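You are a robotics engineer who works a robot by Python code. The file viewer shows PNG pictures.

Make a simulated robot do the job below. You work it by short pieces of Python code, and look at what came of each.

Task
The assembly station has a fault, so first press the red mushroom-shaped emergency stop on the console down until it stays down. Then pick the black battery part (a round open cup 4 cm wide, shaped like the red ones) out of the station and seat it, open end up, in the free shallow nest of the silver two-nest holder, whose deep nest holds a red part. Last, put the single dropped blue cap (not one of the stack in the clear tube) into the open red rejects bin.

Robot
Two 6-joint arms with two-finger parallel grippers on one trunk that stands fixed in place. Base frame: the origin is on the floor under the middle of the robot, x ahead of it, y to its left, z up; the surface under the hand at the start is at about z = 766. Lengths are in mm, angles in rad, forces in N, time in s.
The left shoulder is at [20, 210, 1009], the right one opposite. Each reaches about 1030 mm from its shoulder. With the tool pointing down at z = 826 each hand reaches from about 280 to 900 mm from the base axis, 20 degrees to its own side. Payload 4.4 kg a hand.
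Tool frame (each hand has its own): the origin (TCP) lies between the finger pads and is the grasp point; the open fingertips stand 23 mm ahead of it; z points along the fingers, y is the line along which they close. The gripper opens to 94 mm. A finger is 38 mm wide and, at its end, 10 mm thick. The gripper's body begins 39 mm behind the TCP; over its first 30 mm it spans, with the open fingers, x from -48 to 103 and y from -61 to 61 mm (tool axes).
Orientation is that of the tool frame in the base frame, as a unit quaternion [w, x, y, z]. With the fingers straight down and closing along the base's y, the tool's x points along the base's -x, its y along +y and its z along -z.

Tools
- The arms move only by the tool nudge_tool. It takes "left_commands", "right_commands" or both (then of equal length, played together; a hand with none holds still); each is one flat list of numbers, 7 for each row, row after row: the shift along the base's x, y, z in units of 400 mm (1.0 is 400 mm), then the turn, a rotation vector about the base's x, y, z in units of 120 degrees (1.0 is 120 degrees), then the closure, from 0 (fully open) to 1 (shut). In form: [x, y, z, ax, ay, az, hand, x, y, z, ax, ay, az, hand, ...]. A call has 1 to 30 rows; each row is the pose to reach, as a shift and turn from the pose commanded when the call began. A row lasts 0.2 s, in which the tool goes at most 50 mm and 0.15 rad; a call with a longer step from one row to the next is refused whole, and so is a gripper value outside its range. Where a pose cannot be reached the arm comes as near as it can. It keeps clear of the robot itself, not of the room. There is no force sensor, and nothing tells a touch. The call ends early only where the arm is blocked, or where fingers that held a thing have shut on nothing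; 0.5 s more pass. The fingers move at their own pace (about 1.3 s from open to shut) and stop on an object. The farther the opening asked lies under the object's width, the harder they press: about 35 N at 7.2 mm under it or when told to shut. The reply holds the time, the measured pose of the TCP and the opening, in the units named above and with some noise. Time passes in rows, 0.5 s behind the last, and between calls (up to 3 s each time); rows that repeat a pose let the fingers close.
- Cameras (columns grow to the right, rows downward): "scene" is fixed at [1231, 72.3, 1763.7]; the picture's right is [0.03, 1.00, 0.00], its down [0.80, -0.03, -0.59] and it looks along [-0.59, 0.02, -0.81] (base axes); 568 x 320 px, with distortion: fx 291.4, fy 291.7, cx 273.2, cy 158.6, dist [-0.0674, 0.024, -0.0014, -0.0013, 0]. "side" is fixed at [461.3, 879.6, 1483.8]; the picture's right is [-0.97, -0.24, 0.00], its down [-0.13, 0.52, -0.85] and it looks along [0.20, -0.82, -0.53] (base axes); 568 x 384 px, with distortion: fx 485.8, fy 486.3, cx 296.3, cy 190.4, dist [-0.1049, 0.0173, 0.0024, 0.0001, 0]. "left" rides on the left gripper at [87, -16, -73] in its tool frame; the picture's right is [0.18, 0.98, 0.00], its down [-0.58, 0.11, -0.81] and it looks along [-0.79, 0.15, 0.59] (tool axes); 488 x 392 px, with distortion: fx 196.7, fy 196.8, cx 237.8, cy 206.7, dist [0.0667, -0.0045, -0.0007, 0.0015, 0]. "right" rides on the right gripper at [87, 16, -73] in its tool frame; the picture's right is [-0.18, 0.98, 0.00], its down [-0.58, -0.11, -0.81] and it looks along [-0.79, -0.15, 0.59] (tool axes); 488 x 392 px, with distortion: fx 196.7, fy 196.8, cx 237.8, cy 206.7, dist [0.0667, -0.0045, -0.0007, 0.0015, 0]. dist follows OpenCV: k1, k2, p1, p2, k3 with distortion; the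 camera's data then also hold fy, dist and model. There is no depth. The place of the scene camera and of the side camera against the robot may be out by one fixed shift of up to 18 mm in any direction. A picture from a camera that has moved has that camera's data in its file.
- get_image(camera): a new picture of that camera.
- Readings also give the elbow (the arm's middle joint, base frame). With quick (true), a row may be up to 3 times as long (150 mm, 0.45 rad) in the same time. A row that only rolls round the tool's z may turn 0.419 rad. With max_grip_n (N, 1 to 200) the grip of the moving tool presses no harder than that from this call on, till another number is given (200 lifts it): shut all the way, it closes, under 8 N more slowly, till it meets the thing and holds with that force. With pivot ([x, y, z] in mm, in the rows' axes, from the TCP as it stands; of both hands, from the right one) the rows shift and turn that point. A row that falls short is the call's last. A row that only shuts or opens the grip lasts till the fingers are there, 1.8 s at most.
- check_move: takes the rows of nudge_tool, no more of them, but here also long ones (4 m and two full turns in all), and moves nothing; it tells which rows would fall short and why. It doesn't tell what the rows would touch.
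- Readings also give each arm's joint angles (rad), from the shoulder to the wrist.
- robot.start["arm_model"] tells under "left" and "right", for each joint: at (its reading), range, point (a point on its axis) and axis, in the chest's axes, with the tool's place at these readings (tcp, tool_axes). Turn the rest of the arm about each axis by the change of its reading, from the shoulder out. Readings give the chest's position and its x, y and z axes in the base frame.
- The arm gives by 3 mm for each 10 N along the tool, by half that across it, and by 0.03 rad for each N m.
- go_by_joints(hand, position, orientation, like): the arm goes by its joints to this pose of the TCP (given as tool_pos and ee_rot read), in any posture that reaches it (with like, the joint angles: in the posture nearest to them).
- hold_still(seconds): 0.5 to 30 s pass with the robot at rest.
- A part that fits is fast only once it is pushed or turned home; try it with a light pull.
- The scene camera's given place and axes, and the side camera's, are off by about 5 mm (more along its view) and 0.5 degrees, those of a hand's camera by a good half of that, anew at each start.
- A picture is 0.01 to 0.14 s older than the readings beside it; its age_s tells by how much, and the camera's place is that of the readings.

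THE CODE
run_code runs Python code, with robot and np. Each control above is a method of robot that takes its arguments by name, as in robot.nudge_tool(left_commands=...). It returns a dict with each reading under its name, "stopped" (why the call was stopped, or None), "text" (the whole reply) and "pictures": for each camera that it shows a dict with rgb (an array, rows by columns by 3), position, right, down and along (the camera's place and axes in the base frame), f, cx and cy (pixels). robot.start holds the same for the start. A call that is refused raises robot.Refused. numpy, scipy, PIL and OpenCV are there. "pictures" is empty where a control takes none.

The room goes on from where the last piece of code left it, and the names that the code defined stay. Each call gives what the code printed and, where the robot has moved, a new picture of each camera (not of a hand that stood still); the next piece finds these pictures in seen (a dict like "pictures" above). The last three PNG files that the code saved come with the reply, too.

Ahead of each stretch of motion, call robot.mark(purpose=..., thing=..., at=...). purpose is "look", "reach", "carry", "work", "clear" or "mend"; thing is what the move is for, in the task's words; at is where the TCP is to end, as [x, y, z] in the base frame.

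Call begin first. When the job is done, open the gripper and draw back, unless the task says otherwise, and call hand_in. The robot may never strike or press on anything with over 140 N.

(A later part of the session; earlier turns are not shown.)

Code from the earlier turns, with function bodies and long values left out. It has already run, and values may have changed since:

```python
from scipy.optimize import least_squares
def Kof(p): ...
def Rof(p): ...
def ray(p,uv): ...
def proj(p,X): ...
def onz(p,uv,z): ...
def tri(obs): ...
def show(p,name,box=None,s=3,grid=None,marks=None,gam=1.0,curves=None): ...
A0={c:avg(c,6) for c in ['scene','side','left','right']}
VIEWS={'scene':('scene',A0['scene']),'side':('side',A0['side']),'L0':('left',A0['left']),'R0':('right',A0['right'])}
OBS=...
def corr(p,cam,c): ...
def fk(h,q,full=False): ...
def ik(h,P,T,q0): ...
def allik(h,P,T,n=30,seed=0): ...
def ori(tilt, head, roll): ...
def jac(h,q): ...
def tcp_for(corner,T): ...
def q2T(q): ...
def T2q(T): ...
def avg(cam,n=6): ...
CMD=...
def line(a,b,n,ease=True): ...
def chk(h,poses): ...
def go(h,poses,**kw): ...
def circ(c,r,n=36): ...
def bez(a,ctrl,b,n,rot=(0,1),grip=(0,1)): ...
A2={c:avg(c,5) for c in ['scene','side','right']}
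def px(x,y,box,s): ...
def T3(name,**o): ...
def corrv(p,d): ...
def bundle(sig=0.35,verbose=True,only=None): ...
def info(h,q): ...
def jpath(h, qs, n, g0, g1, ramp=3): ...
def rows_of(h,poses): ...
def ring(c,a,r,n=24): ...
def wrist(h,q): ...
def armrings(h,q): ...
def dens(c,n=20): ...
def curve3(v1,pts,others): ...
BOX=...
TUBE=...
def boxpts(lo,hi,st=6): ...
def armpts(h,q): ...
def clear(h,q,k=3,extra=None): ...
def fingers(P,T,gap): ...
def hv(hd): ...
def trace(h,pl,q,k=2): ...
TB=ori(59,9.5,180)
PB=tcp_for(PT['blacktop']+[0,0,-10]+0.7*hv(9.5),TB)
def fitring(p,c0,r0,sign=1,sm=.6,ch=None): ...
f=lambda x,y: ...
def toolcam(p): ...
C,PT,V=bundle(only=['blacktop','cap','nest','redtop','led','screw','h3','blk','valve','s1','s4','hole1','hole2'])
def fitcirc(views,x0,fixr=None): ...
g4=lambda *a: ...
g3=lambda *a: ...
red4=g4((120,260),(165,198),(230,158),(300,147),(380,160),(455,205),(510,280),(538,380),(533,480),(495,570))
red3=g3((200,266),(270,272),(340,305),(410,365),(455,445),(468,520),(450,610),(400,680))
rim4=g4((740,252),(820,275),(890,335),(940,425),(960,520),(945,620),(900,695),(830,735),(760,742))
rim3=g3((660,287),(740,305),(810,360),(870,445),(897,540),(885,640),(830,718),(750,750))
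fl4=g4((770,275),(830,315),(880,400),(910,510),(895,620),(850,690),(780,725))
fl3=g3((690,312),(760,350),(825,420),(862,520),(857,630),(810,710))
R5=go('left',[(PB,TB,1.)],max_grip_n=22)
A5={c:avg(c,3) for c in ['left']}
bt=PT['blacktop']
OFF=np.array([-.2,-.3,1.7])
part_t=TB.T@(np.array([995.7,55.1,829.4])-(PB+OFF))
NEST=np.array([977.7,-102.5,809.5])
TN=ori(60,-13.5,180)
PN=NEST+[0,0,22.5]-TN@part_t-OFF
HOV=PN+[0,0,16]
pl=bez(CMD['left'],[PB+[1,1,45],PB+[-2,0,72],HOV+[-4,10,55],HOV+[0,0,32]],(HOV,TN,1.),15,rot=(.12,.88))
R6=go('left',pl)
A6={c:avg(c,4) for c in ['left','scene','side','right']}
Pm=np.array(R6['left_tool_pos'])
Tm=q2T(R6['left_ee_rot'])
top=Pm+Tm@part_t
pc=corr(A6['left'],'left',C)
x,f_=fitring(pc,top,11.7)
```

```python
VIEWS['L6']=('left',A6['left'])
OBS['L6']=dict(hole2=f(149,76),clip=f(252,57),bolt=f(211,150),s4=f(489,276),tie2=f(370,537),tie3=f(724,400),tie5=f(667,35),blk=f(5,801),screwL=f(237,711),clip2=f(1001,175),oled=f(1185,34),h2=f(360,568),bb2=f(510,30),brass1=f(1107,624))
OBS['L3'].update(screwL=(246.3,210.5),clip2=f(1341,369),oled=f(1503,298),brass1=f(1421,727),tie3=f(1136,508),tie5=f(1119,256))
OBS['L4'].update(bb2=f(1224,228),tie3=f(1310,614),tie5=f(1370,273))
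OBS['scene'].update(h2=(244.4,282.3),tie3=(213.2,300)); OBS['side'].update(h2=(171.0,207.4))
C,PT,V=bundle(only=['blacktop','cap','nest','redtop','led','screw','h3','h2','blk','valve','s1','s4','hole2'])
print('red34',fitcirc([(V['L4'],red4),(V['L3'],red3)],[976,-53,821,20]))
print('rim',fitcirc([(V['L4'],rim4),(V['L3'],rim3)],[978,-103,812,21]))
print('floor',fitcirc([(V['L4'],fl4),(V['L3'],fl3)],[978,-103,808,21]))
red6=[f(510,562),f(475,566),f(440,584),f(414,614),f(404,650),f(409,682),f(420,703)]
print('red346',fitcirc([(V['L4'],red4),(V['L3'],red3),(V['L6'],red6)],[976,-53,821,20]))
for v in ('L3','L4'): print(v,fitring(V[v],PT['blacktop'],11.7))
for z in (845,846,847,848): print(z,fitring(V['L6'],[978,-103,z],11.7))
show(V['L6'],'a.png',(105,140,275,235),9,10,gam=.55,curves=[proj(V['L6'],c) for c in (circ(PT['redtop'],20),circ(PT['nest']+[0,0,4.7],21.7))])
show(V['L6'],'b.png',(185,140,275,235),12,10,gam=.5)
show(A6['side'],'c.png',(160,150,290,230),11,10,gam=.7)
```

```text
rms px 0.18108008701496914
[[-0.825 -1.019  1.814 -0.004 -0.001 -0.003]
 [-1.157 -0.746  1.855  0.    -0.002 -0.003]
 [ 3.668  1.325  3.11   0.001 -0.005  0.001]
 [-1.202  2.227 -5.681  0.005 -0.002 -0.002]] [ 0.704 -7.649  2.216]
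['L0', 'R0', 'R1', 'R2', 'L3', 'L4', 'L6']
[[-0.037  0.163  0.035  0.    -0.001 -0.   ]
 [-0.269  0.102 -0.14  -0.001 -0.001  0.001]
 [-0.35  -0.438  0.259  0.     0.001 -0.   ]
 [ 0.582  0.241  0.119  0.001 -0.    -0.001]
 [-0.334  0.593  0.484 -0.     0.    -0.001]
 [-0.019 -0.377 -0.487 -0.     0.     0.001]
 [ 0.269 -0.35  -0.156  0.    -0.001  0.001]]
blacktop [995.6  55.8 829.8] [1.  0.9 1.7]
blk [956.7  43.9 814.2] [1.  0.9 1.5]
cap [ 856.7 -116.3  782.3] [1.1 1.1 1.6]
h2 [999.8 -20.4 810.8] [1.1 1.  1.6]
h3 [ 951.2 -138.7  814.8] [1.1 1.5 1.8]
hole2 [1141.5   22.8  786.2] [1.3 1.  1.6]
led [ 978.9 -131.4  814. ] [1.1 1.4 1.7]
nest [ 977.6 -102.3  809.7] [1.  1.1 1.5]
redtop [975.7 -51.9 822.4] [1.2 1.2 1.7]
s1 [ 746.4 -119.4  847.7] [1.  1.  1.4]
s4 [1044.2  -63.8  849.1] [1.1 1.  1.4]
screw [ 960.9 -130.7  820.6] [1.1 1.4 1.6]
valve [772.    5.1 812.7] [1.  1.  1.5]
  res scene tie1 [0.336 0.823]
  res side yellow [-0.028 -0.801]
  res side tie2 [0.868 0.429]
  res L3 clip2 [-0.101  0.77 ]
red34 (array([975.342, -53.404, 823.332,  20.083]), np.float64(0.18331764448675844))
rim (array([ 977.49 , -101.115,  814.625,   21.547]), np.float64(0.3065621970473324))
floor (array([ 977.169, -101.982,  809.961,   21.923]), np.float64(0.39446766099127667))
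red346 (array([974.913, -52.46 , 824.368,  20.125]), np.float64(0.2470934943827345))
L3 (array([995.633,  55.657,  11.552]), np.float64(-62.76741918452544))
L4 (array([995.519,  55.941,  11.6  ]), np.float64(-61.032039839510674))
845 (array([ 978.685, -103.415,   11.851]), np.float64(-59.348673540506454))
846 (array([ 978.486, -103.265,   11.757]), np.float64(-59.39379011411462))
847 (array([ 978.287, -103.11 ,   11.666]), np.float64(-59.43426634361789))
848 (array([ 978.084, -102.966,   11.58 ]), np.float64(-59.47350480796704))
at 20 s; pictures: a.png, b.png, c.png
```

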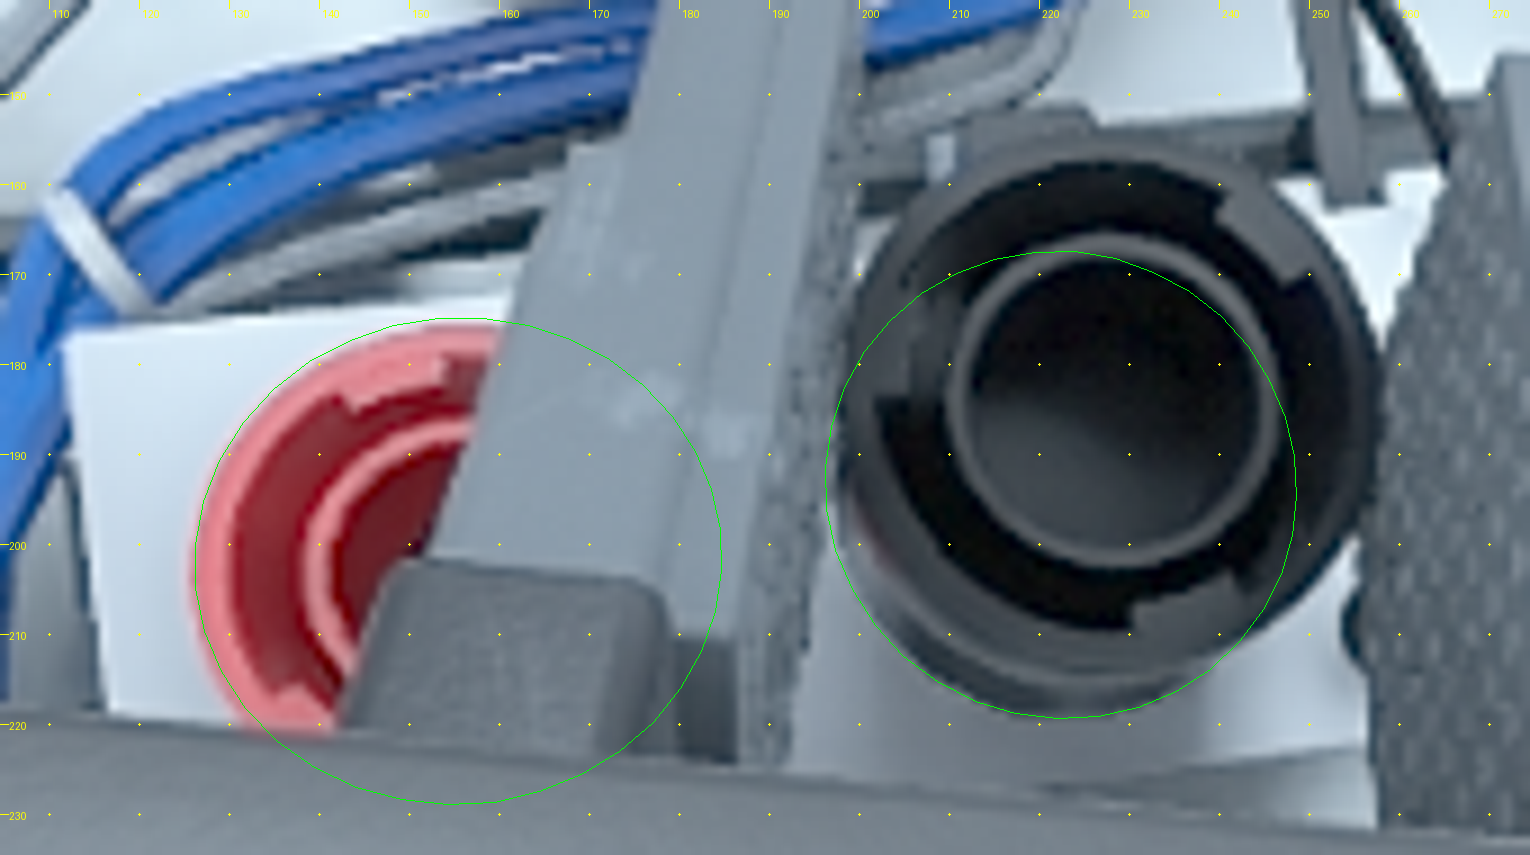

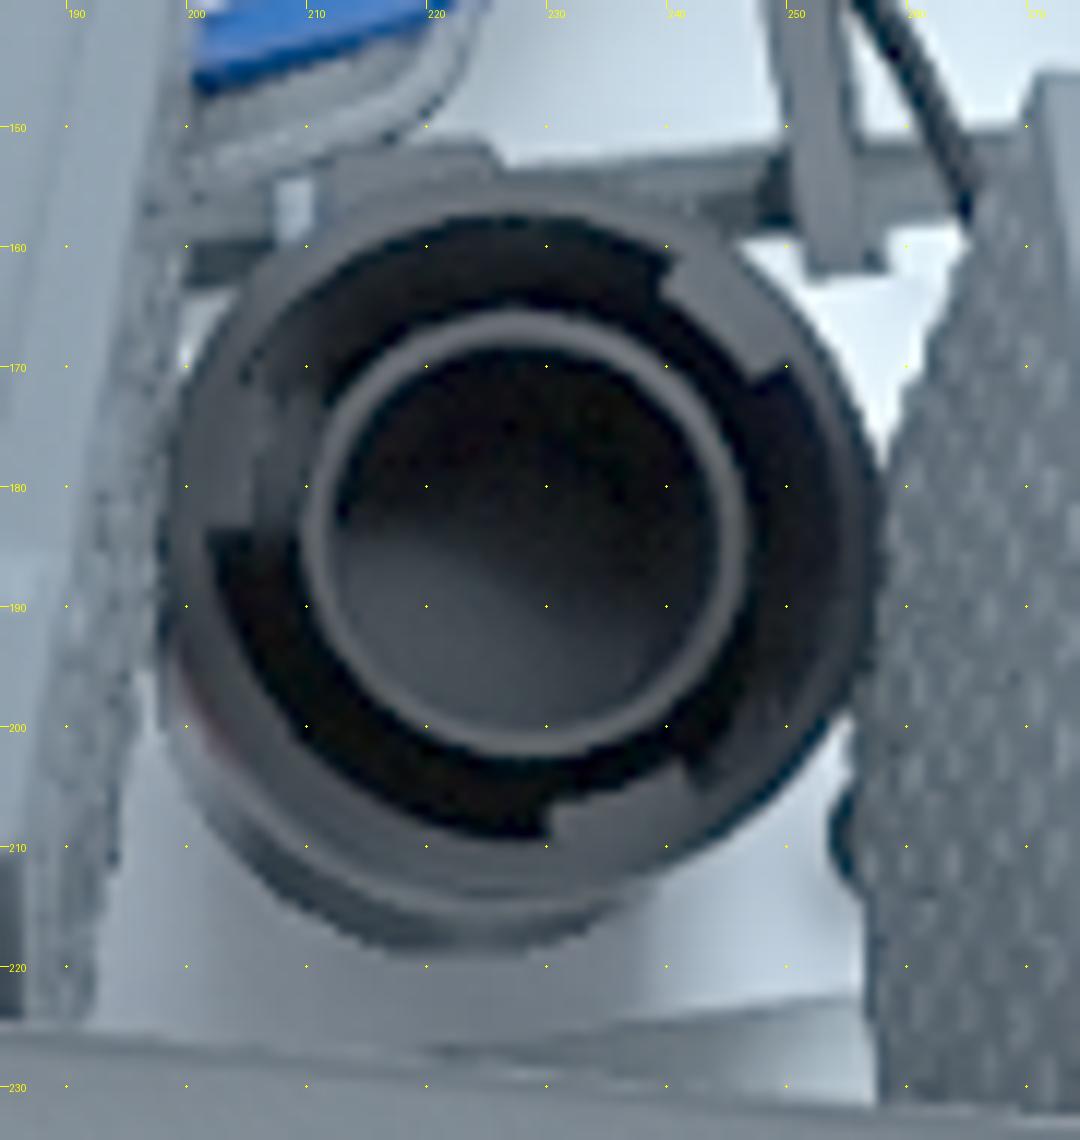

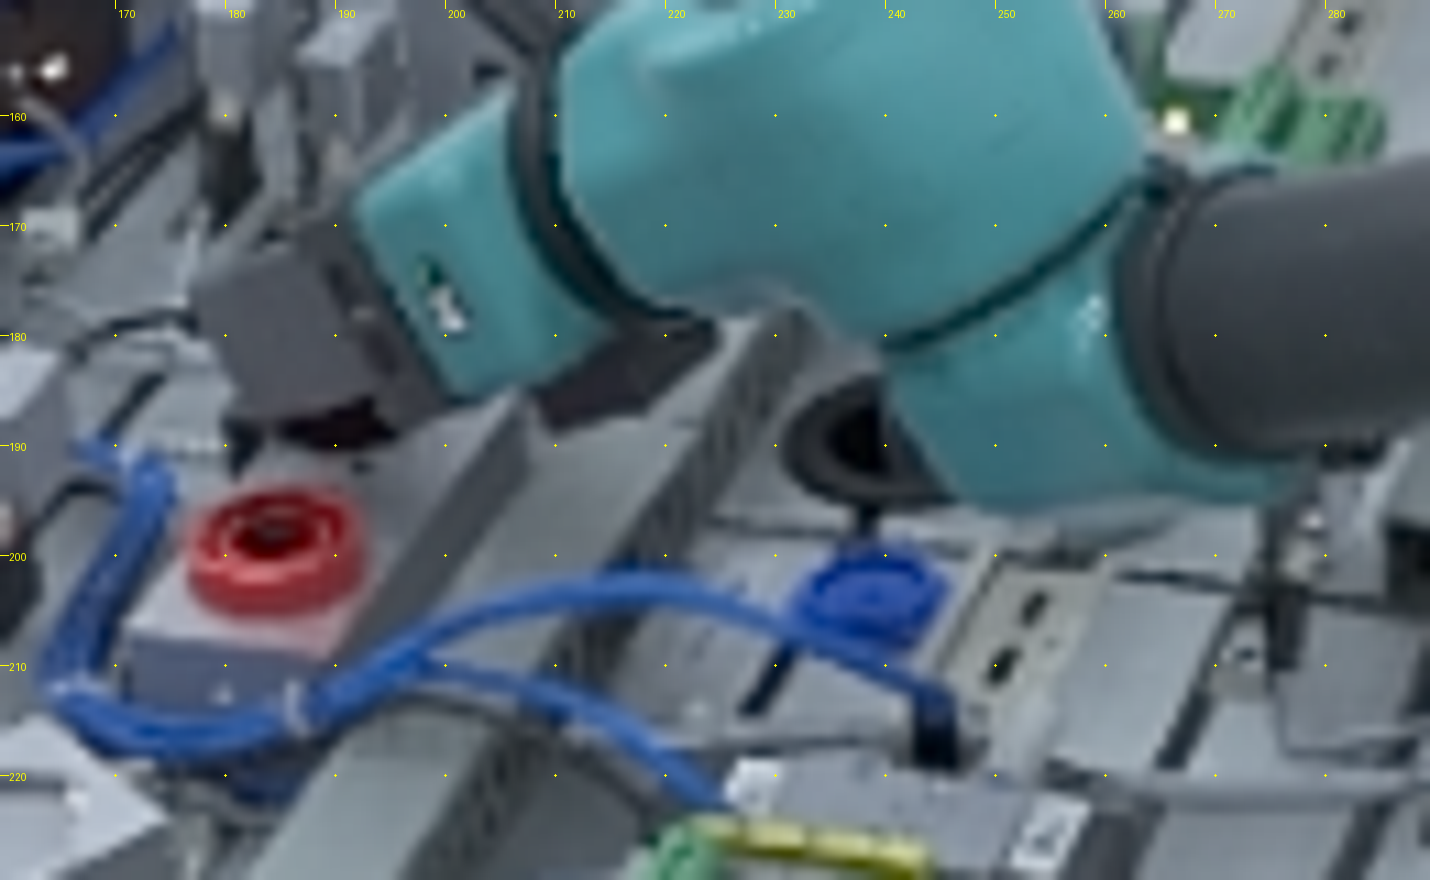

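```python
PS=HOV+[-.8,.8,-16.2]
robot.mark(purpose='carry',thing='black battery part',at=[float(x) for x in PS])
R7=go('left',bez(CMD['left'],[HOV+[-.8,.8,-4]],(PS,TN,1.),6))
A7={c:avg(c,4) for c in ['left','scene','side']}
Pm=np.array(R7['left_tool_pos']); Tm=q2T(R7['left_ee_rot']); top=Pm+Tm@part_t
pc=corr(A7['left'],'left',C); x,f_=fitring(pc,top,11.7); print(A7['left']['position'],top,x,proj(pc,[x[0],x[1],top[2]]))
print(clear('left',R7['left_joint angles']))
show(pc,'a.png',(0,0,488,260),3.2,20,gam=.8,marks=proj(pc,[PT[n] for n in OBS['L6']]))
show(pc,'b.png',(95,140,275,235),8,10,gam=.55,curves=[proj(pc,c) for c in (circ(PT['nest']+[0,0,4.7],21.7),)])
show(A7['side'],'c.png',(160,150,290,230),11,10,gam=.7)
```

```text
stopped None t 21.3 cmd [968.082 -99.475 849.151] meas [967.7, -100.2, 849.5] roterr [ 0.001  0.001 -0.002] gap 38.7 q [-0.265, 1.548, 0.0, 0.653, -1.796, 0.209, -1.616]
[953.5 -79.9 962.9] [ 976.699 -102.129  830.44 ] [ 978.238 -102.94    11.827] [[228.462 183.902]]
[(15.7, 'hous', 'fit'), (17.5, 'hous', 's1'), (20.7, 'hous', 'H1')]
at 21 s; pictures: scene, left, side, a.png, b.png, c.png
```

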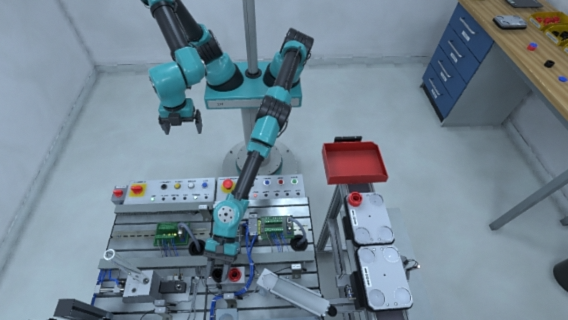

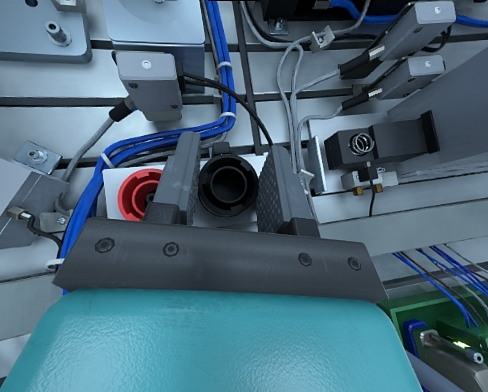

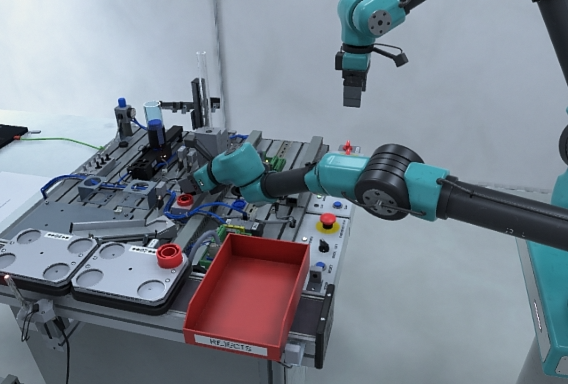

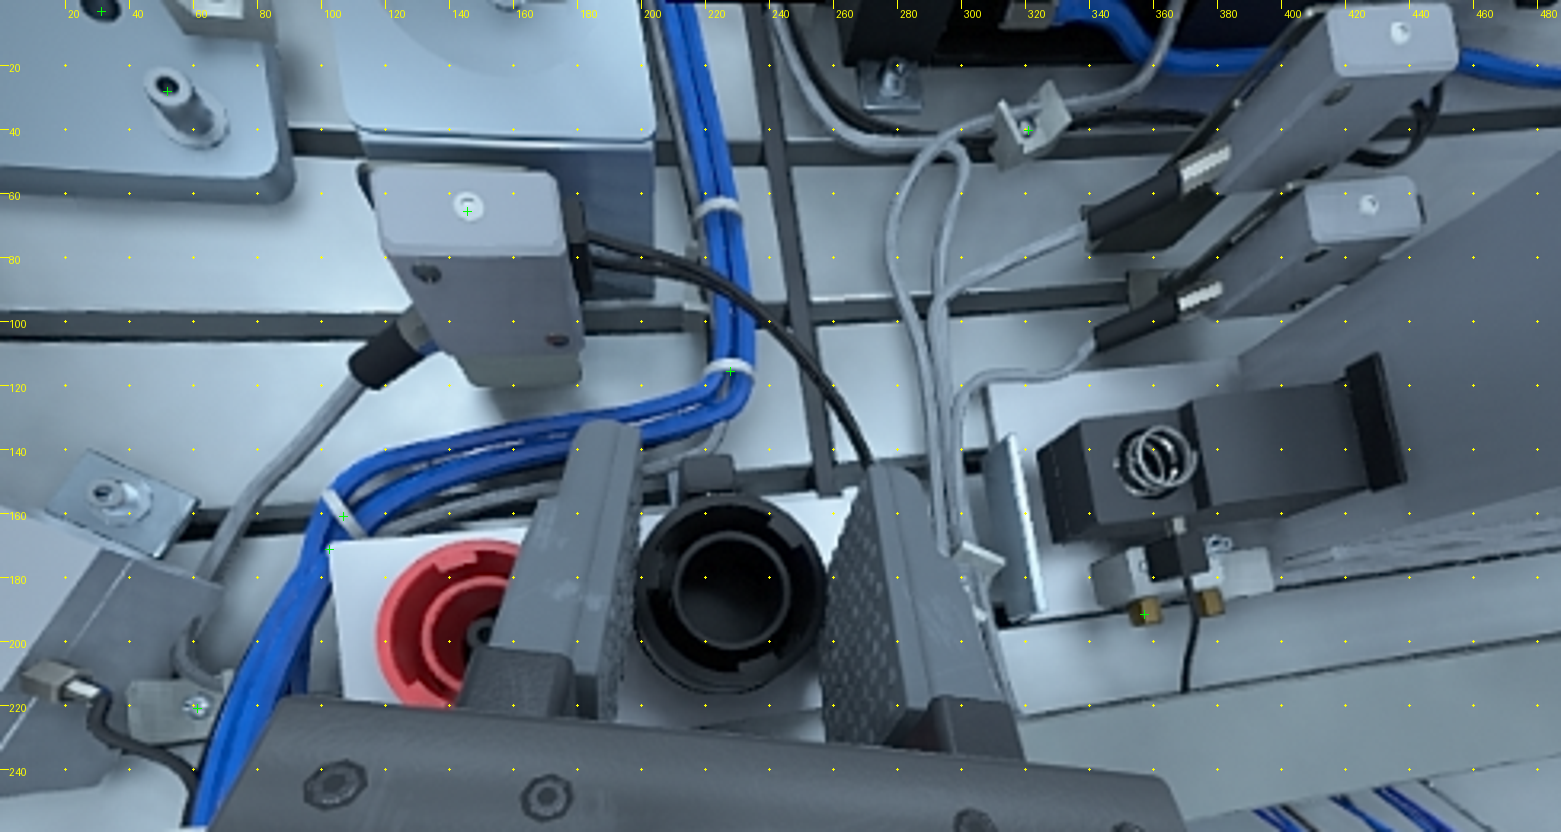

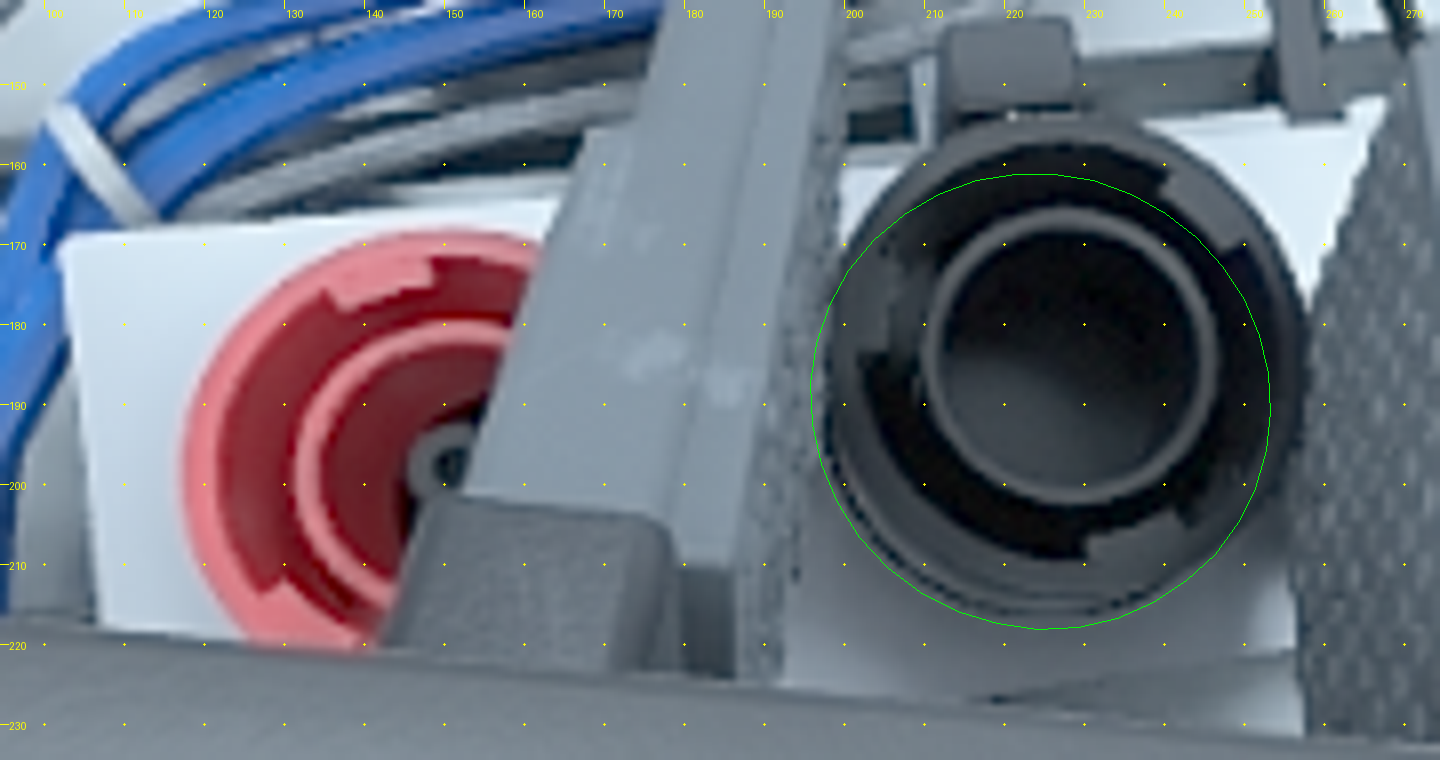

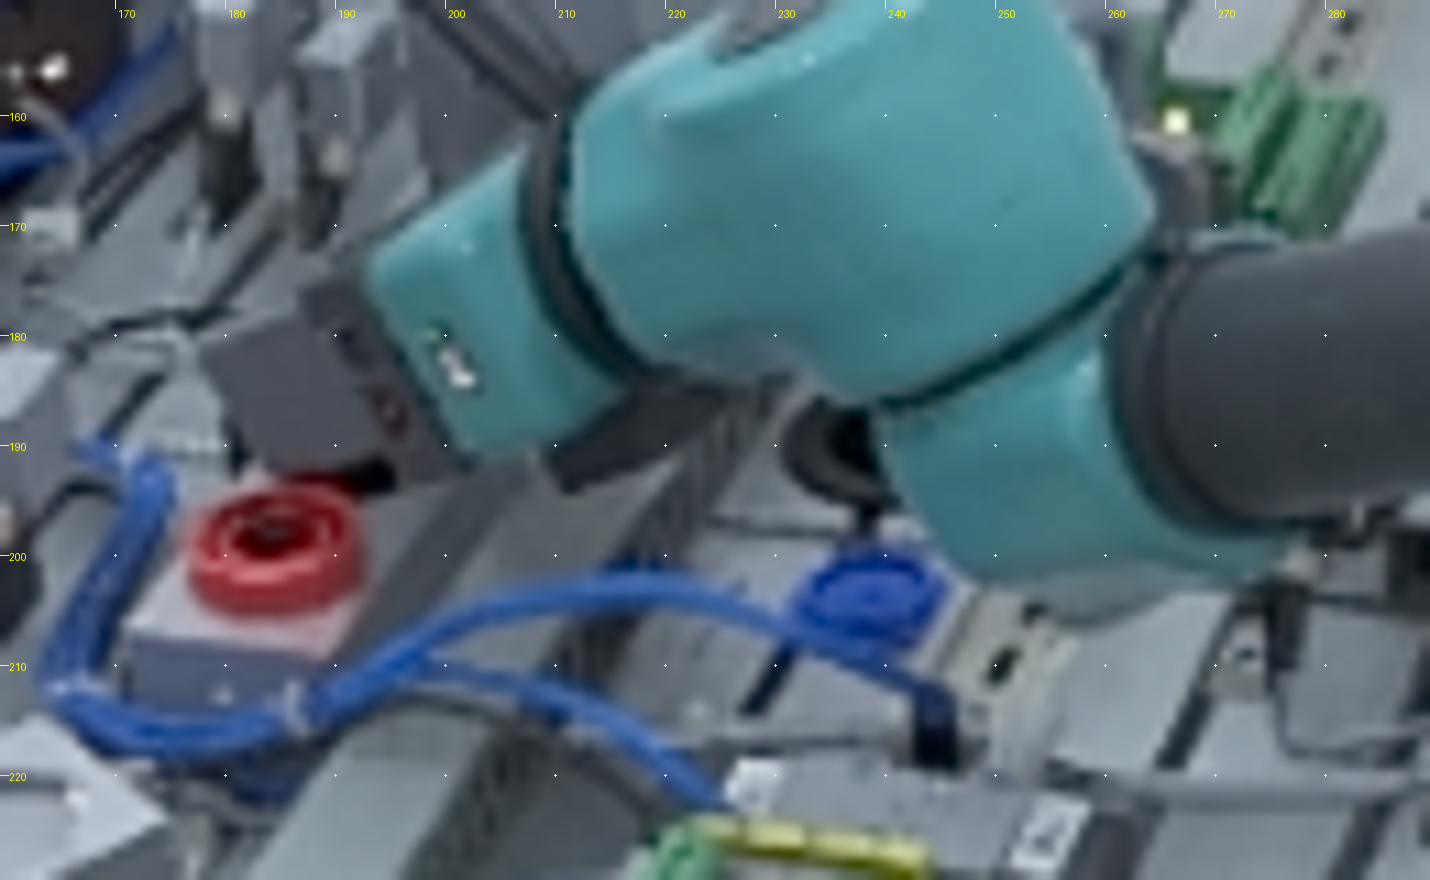

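```python
def pnp(p,obs,cam='left'):
    pc=corr(p,cam,C); ns=list(obs)
    s=least_squares(lambda d:np.r_[d/np.array([1.]*3+[.002]*3),((proj(corrv(pc,d),[PT[n] for n in ns])-np.array([obs[n] for n in ns]))/.4).ravel()],np.zeros(6),loss='soft_l1',x_scale=[1]*3+[.002]*3)
    print('pnp',s.x,np.abs(s.fun[6:]).max()*.4); return corrv(pc,s.x)
V7=pnp(A7['left'],dict(bolt=f(168,86),s4=f(468,206),tie2=f(343,513),tie3=f(730,368),screwL=f(197,707),clip2=f(1027,128),h2=f(330,543),brass1=f(1145,612)))
for z in (831,832,833,834): print(z,fitring(V7,[978,-103,z],11.7)[0])
show(A0['side'],'a.png',(220,190,262,218),30,5,gam=.9)
show(A2['right'],'b.png',(272,143,314,183),25,5,gam=1)
show(A0['scene'],'c.png',(202,225,242,258),25,5,gam=1)
```

```text
pnp [-0.911  0.253 -0.183 -0.    -0.001  0.   ] 0.711313174295185
831 [ 977.224 -102.682   11.757]
832 [ 977.025 -102.528   11.669]
833 [ 976.819 -102.381   11.579]
834 [ 976.62  -102.239   11.486]
at 21 s; pictures: a.png, b.png, c.png
```

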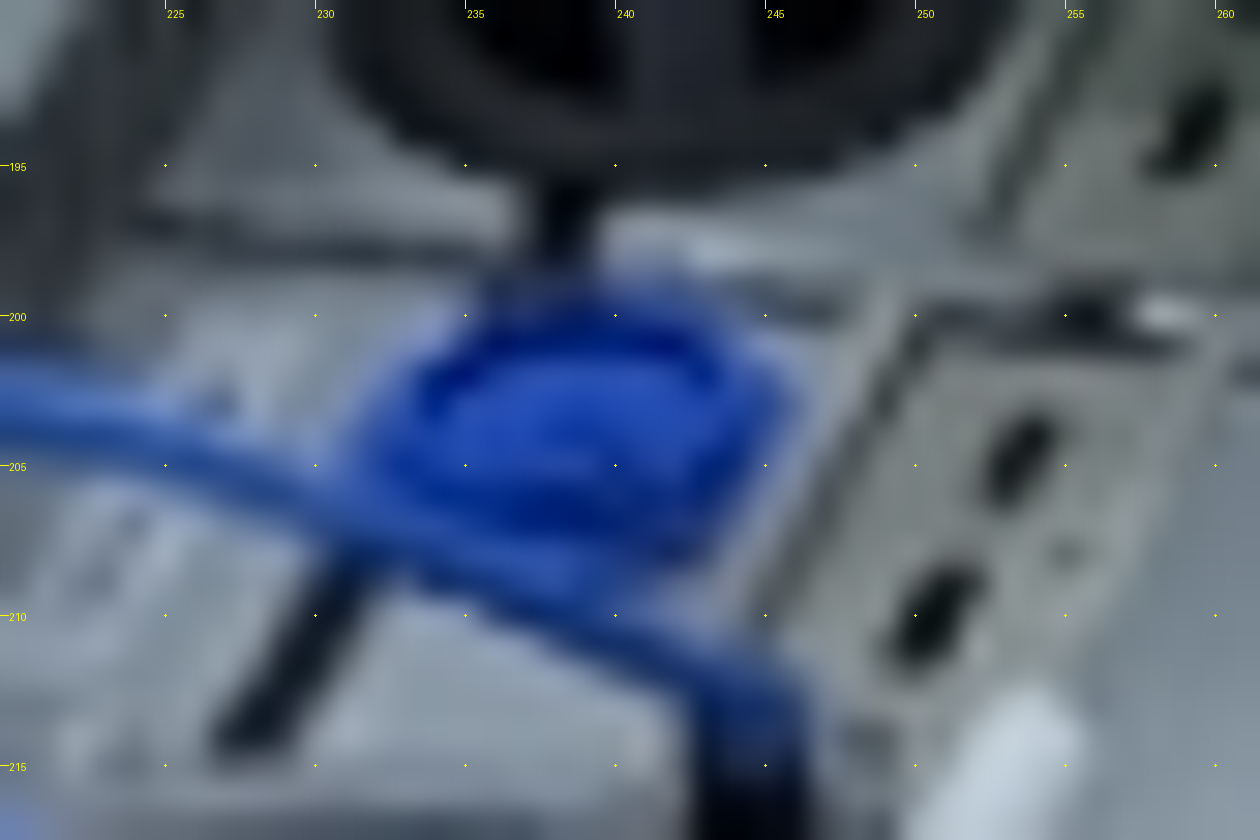

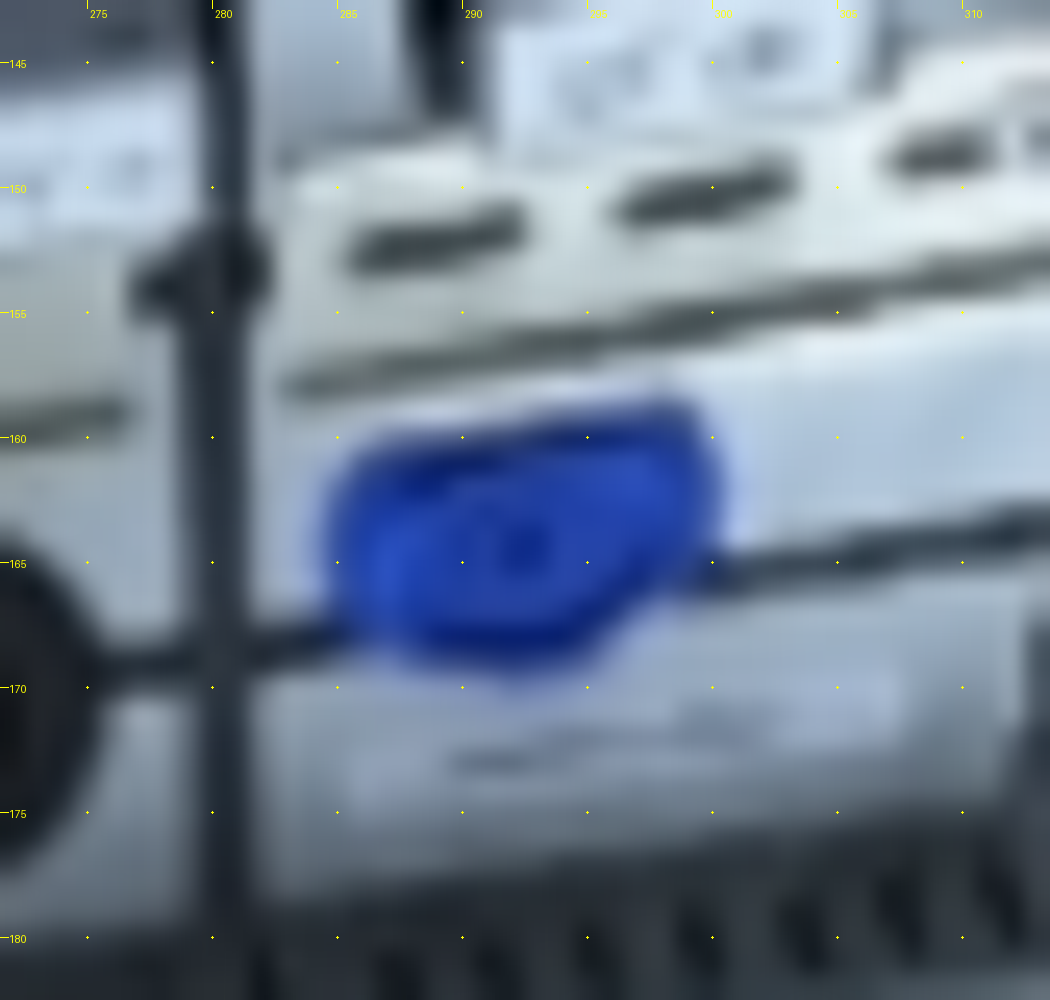

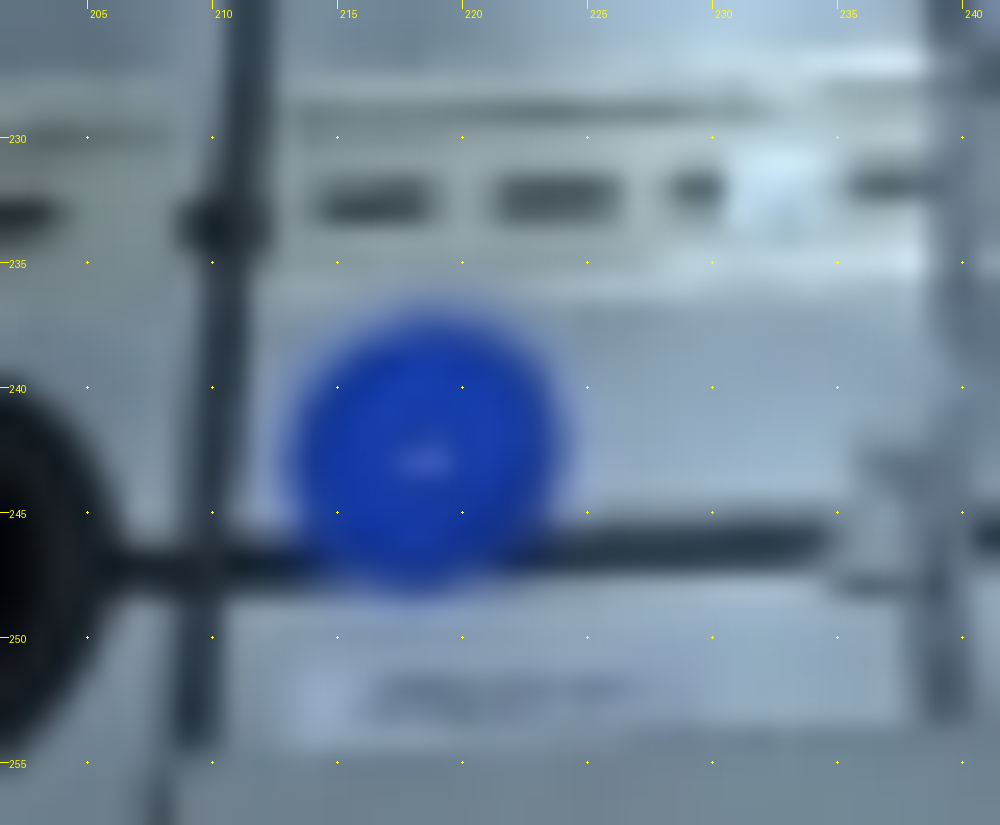

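```python
T3('plate cross',scene=(209.8,247.2),R2=(280.6,168.6),side=(238,198.3))
T3('rail slot1',scene=(216.5,232.6),R2=(289,152.3),side=(253.4,204.8))
T3('rail slot2',scene=(223.9,232.3),R2=(299.7,150.2),side=(250.6,210))
T3('rail corner',scene=(212.5,236.3),R2=(283,159.7),side=(248.7,199.3))
G2=curve3('side',[(261.5,158),(261,152),(258,150),(252,154),(246,164),(243,175),(242,188)],{'scene':[(179,227),(179.5,224.3),(183,224.5),(188,229),(193,238),(197,246),(198.5,250)],'R2':[(243.5,178),(244.5,187),(250,193.5),(258,195.5),(264,190),(267,180),(266,170)]})
TUBE['G2']=(dens(G2,5),5); BOX['plug2']=([790,-250,766],[838,-228,853])
BOX['blackseated']=([957,-123,800],[998,-82,833]); BOX['red']=([955,-73,800],[996,-32,824])
CAP=PT['cap'].copy()
for tilt in (22,26,30,35,40):
  for hd in (-20,-10,0):
    T=ori(tilt,hd,180); P=tcp_for([CAP[0]-3,CAP[1],780],T); q,e=ik('left',P,T,[-.3,1.4,0,.8,-.9,.6,-2.4])
    if e<.3: print(tilt,hd,np.round(P),q,info('left',q),clear('left',q))
for hd in (30,50,70,90):
    T=ori(30,hd,180); P=tcp_for([660,365,945],T); q,e=ik('left',P,T,[.1,.8,0,1.6,-.9,.6,-2])
    print('bin',hd,np.round(P),q,e,info('left',q))
```

```text
plate cross [ 870.  -145.2  777.9] [[-0.0, -0.3], [-0.1, -0.1], [-0.5, 0.1]]
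rail slot1 [ 819.  -125.   779.2] [[0.1, 0.1], [-0.0, -0.2], [0.0, -0.2]]
rail slot2 [818.4 -99.6 779.1] [[-0.2, 0.1], [0.2, -0.1], [0.0, 0.0]]
rail corner [ 835.1 -138.4  784.7] [[-0.3, 0.2], [0.5, -0.1], [0.3, -0.0]]
[ 828. -237.  856.] 0.3 | [ 826. -230.  879.] 0.5 | [ 832. -221.  889.] 1.4 | [ 844. -206.  883.] 1.4 | [ 858. -194.  858.] 0.8 | [ 866. -187.  826.] 0.3 | [ 870. -185.  786.] 0.9 | 
22 -20 [ 862. -119.  808.] [-0.416  1.509  0.     0.596 -0.453  0.831 -2.864] smin 33.5 det -1 [(18.3, 'body', 'G2'), (35.0, 'body', 's1'), (37.8, 'body', 'sil')]
22 -10 [ 863. -118.  808.] [-0.424  1.515  0.     0.605 -0.541  0.846 -2.631] smin 32.4 det -1 [(19.7, 'body', 'G2'), (34.1, 'body', 'fit'), (35.0, 'body', 's1')]
22 0 [ 863. -116.  808.] [-0.432  1.535  0.     0.577 -0.608  0.894 -2.422] smin 28.8 det -1 [(20.8, 'body', 'G2'), (34.8, 'body', 'fit'), (36.3, 'body', 'sil')]
26 -20 [ 860. -119.  809.] [-0.412  1.44   0.     0.778 -0.543  0.663 -2.765] smin 41.3 det -1 [(21.5, 'body', 'G2'), (28.5, 'body', 's1'), (33.5, 'body', 'fit')]
26 -10 [ 861. -118.  809.] [-0.42   1.446  0.     0.793 -0.666  0.687 -2.497] smin 40.0 det -1 [(20.2, 'body', 'G2'), (28.2, 'body', 's1'), (31.2, 'body', 'fit')]
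26 0 [ 861. -116.  809.] [-0.429  1.464  0.     0.773 -0.75   0.746 -2.27 ] smin 39.2 det -1 [(21.1, 'body', 'G2'), (29.9, 'body', 's1'), (32.3, 'body', 'sil')]
30 -20 [ 858. -118.  809.] [-0.405  1.392  0.     0.92  -0.676  0.519 -2.632] smin 36.0 det -1 [(21.7, 'body', 's1'), (25.3, 'body', 'G2'), (29.3, 'body', 'fit')]
30 -10 [ 859. -117.  809.] [-0.412  1.399  0.     0.938 -0.839  0.559 -2.325] smin 36.4 det -1 [(21.1, 'body', 's1'), (21.8, 'body', 'G2'), (28.7, 'body', 'fit')]
30 0 [ 859. -116.  809.] [-0.422  1.417  0.     0.917 -0.928  0.636 -2.093] smin 39.1 det -1 [(21.8, 'body', 'G2'), (22.8, 'body', 's1'), (28.4, 'body', 'sil')]
35 -20 [ 856. -117.  810.] [-0.383  1.346  0.     1.083 -0.977  0.359 -2.341] smin 23.5 det -1 [(12.9, 'body', 's1'), (23.8, 'body', 'fit'), (26.2, 'body', 's2')]
35 -10 [ 856. -117.  810.] [-0.389  1.355  0.     1.091 -1.161  0.436 -2.017] smin 29.3 det -1 [(11.8, 'body', 's1'), (25.0, 'body', 'G2'), (25.0, 'up', 's1')]
35 0 [ 856. -116.  810.] [-0.405  1.376  0.     1.059 -1.211  0.544 -1.822] smin 36.4 det -1 [(13.2, 'body', 's1'), (22.5, 'body', 'G2'), (23.6, 'body', 'sil')]
40 -20 [ 853. -116.  810.] [-0.332  1.312  0.     1.213 -1.536  0.253 -1.822] smin 19.5 det -1 [(6.7, 'body', 's1'), (18.1, 'up', 's1'), (18.9, 'body', 'fit')]
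40 -10 [ 853. -116.  810.] [-0.353  1.326  0.     1.198 -1.576  0.376 -1.634] smin 29.3 det -1 [(3.5, 'body', 's1'), (15.1, 'up', 's1'), (17.4, 'body', 's2')]
40 0 [ 853. -116.  810.] [-0.381  1.351  0.     1.16  -1.526  0.504 -1.531] smin 37.8 det -1 [(3.8, 'body', 's1'), (14.5, 'up', 's1'), (19.2, 'body', 'sil')]
bin 30 [664. 367. 974.] [ 0.109  0.513  0.     2.008 -1.516  0.503 -1.458] 2.3803010773695602e-11 smin 43.5 det -1
bin 50 [663. 369. 974.] [ 0.055  0.551  0.     1.958 -1.393  0.705 -1.226] 6.338216353566294e-13 smin 60.3 det -1
bin 70 [662. 370. 974.] [ 0.012  0.6    0.     1.874 -1.228  0.897 -1.033] 2.1075532950524584e-12 smin 76.4 det -1
bin 90 [660. 370. 974.] [-0.013  0.655  0.     1.762 -1.057  1.077 -0.853] 2.9274674153798424e-11 smin 90.6 det -1
at 21 s; pictures: none, as the robot has not moved
```

```python
TC=ori(24,-5,180); PC=tcp_for(np.array([CAP[0],CAP[1],779.5])-2.5*hv(-5),TC); PREC=PC+[-3,0,42]
FING=boxpts([-19,0,-39],[19,12,23],4)
def fingpts(P,T,gap): return {'fing':P+np.vstack([FING+[0,gap/2,0],FING*[1,-1,1]-[0,gap/2,0]])@T.T}
def trace(h,pl,q,k=3,gap=None):
    for P,T,g in pl:
        q,e=ik(h,P,T,q); print(np.round(P,1),q,round(e,1),info(h,q),clear(h,q,k,fingpts(P,T,gap or 94*(1-g))))
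    return q
g45=1-45.5/94
pl=bez((PS,TN,g45),[PS+[0,0,55],PS+[-5,0,85],PREC+[15,0,75]],(PREC,TC,1-54/94),14,rot=(.12,.8),grip=(.2,.6))
trace('left',pl,R7['left_joint angles']); chk('left',pl+[(PC,TC,.4)])
```

```text
[968.1 -99.5 851.5] [-0.265  1.543  0.     0.66  -1.803  0.209 -1.608] 0.0 smin 13.8 det -1 [(-1.5, 'fing', 'blackseated'), (-0.4, 'fing', 'red'), (17.0, 'hous', 'fit')]
[968.  -99.5 858.6] [-0.268  1.53   0.     0.671 -1.791  0.212 -1.618] 0.0 smin 14.0 det -1 [(0.2, 'fing', 'blackseated'), (6.6, 'fing', 'red'), (22.1, 'hous', 's1')]
[967.5 -99.5 869.9] [-0.274  1.509  0.     0.691 -1.778  0.216 -1.628] 0.0 smin 14.5 det -1 [(9.0, 'fing', 'blackseated'), (17.9, 'fing', 'red'), (28.7, 'hous', 's1')]
[965.2 -99.9 884.8] [-0.326  1.505  0.     0.637 -1.297  0.29  -2.067] 0.0 smin 10.9 det -1 [(23.2, 'fing', 'blackseated'), (32.1, 'fing', 'red'), (45.4, 'hous', 's1')]
[ 958.  -101.1  901.1] [-0.374  1.532  0.     0.477 -0.863  0.461 -2.47 ] 0.0 smin 8.7 det -1 [(38.8, 'fing', 'blackseated'), (47.6, 'fing', 'red'), (69.3, 'fing', 'duct')]
[ 942.1 -103.8  912.5] [-0.4    1.492  0.     0.499 -0.766  0.577 -2.526] 0.0 smin 14.4 det -1 [(50.1, 'fing', 'blackseated'), (58.5, 'fing', 'red'), (77.8, 'body', 'G2')]
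[ 921.4 -107.4  913.7] [-0.42   1.446  0.     0.573 -0.723  0.662 -2.518] 0.0 smin 23.1 det -1 [(59.3, 'fing', 'blackseated'), (65.6, 'fing', 'red'), (70.3, 'body', 'G2')]
[ 901.7 -110.8  907.2] [-0.436  1.431  0.     0.595 -0.663  0.759 -2.529] 0.0 smin 27.8 det -1 [(55.9, 'fing', 'G2'), (61.7, 'body', 'G2'), (64.7, 'fing', 'H1')]
[ 885.2 -113.5  896.1] [-0.446  1.445  0.     0.566 -0.6    0.866 -2.553] 0.0 smin 27.7 det -1 [(41.7, 'fing', 'G2'), (54.2, 'body', 'G2'), (60.3, 'fing', 'H1')]
[ 873.2 -115.3  882.8] [-0.451  1.472  0.     0.521 -0.553  0.954 -2.571] 0.0 smin 24.8 det -1 [(34.1, 'fing', 'G2'), (47.8, 'body', 'G2'), (59.0, 'fing', 'H1')]
[ 865.6 -116.3  869.9] [-0.449  1.432  0.     0.651 -0.59   0.877 -2.511] 0.0 smin 35.9 det -1 [(30.5, 'fing', 'G2'), (41.8, 'body', 'G2'), (51.4, 'fing', 'duct')]
[ 861.5 -116.7  859.4] [-0.447  1.422  0.     0.706 -0.612  0.839 -2.48 ] 0.0 smin 39.4 det -1 [(27.9, 'fing', 'G2'), (37.8, 'body', 'G2'), (43.4, 'fing', 'duct')]
[ 859.7 -116.8  852.6] [-0.445  1.42   0.     0.729 -0.623  0.821 -2.465] 0.0 smin 40.6 det -1 [(26.4, 'fing', 'G2'), (35.4, 'body', 'G2'), (38.0, 'fing', 'duct')]
[ 859.2 -116.8  850.2] [-0.444  1.421  0.     0.735 -0.626  0.815 -2.461] 0.0 smin 40.9 det -1 [(26.0, 'fing', 'G2'), (34.4, 'body', 'G2'), (36.1, 'fing', 'duct')]
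every row is in reach
at 21 s; pictures: scene, side
```

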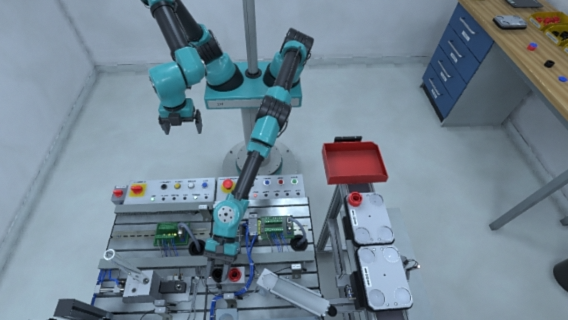

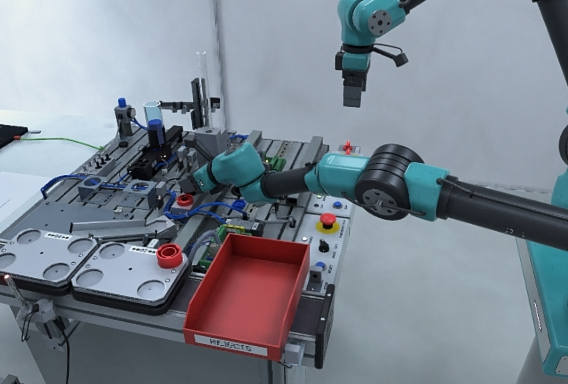

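```python
UP=PS+[-14,3,36]
robot.mark(purpose='clear',thing='black battery part',at=[float(x) for x in UP])
pl=[(PS,TN,g45)]+bez((PS,TN,g45),[PS+[0,0,22]],(UP,TN,g45),5)
R8=go('left',pl)
A8={c:avg(c,4) for c in ['left','side']}
pc=corr(A8['left'],'left',C)
for z in (831,833,835): print(z,fitring(pc,[977.5,-102.5,z],11.6)[0])
show(pc,'a.png',(110,110,320,235),7,10,gam=.6,curves=[proj(pc,c) for c in (circ(PT['nest']+[0,0,4.7],21.7),circ(PT['redtop'],20))])
show(A8['side'],'b.png',(160,160,230,220),16,10,gam=.7)
```

```text
stopped None t 23.1 cmd [954.082 -96.475 885.151] meas [953.8, -96.8, 885.0] roterr [-0.     0.001 -0.001] gap 45.4 q [-0.258, 1.419, 0.0, 0.841, -2.061, 0.225, -1.349]
831 [ 977.774 -102.202   11.633]
833 [ 977.273 -101.924   11.493]
835 [ 976.776 -101.652   11.348]
at 23 s; pictures: scene, left, side, a.png, b.png
```

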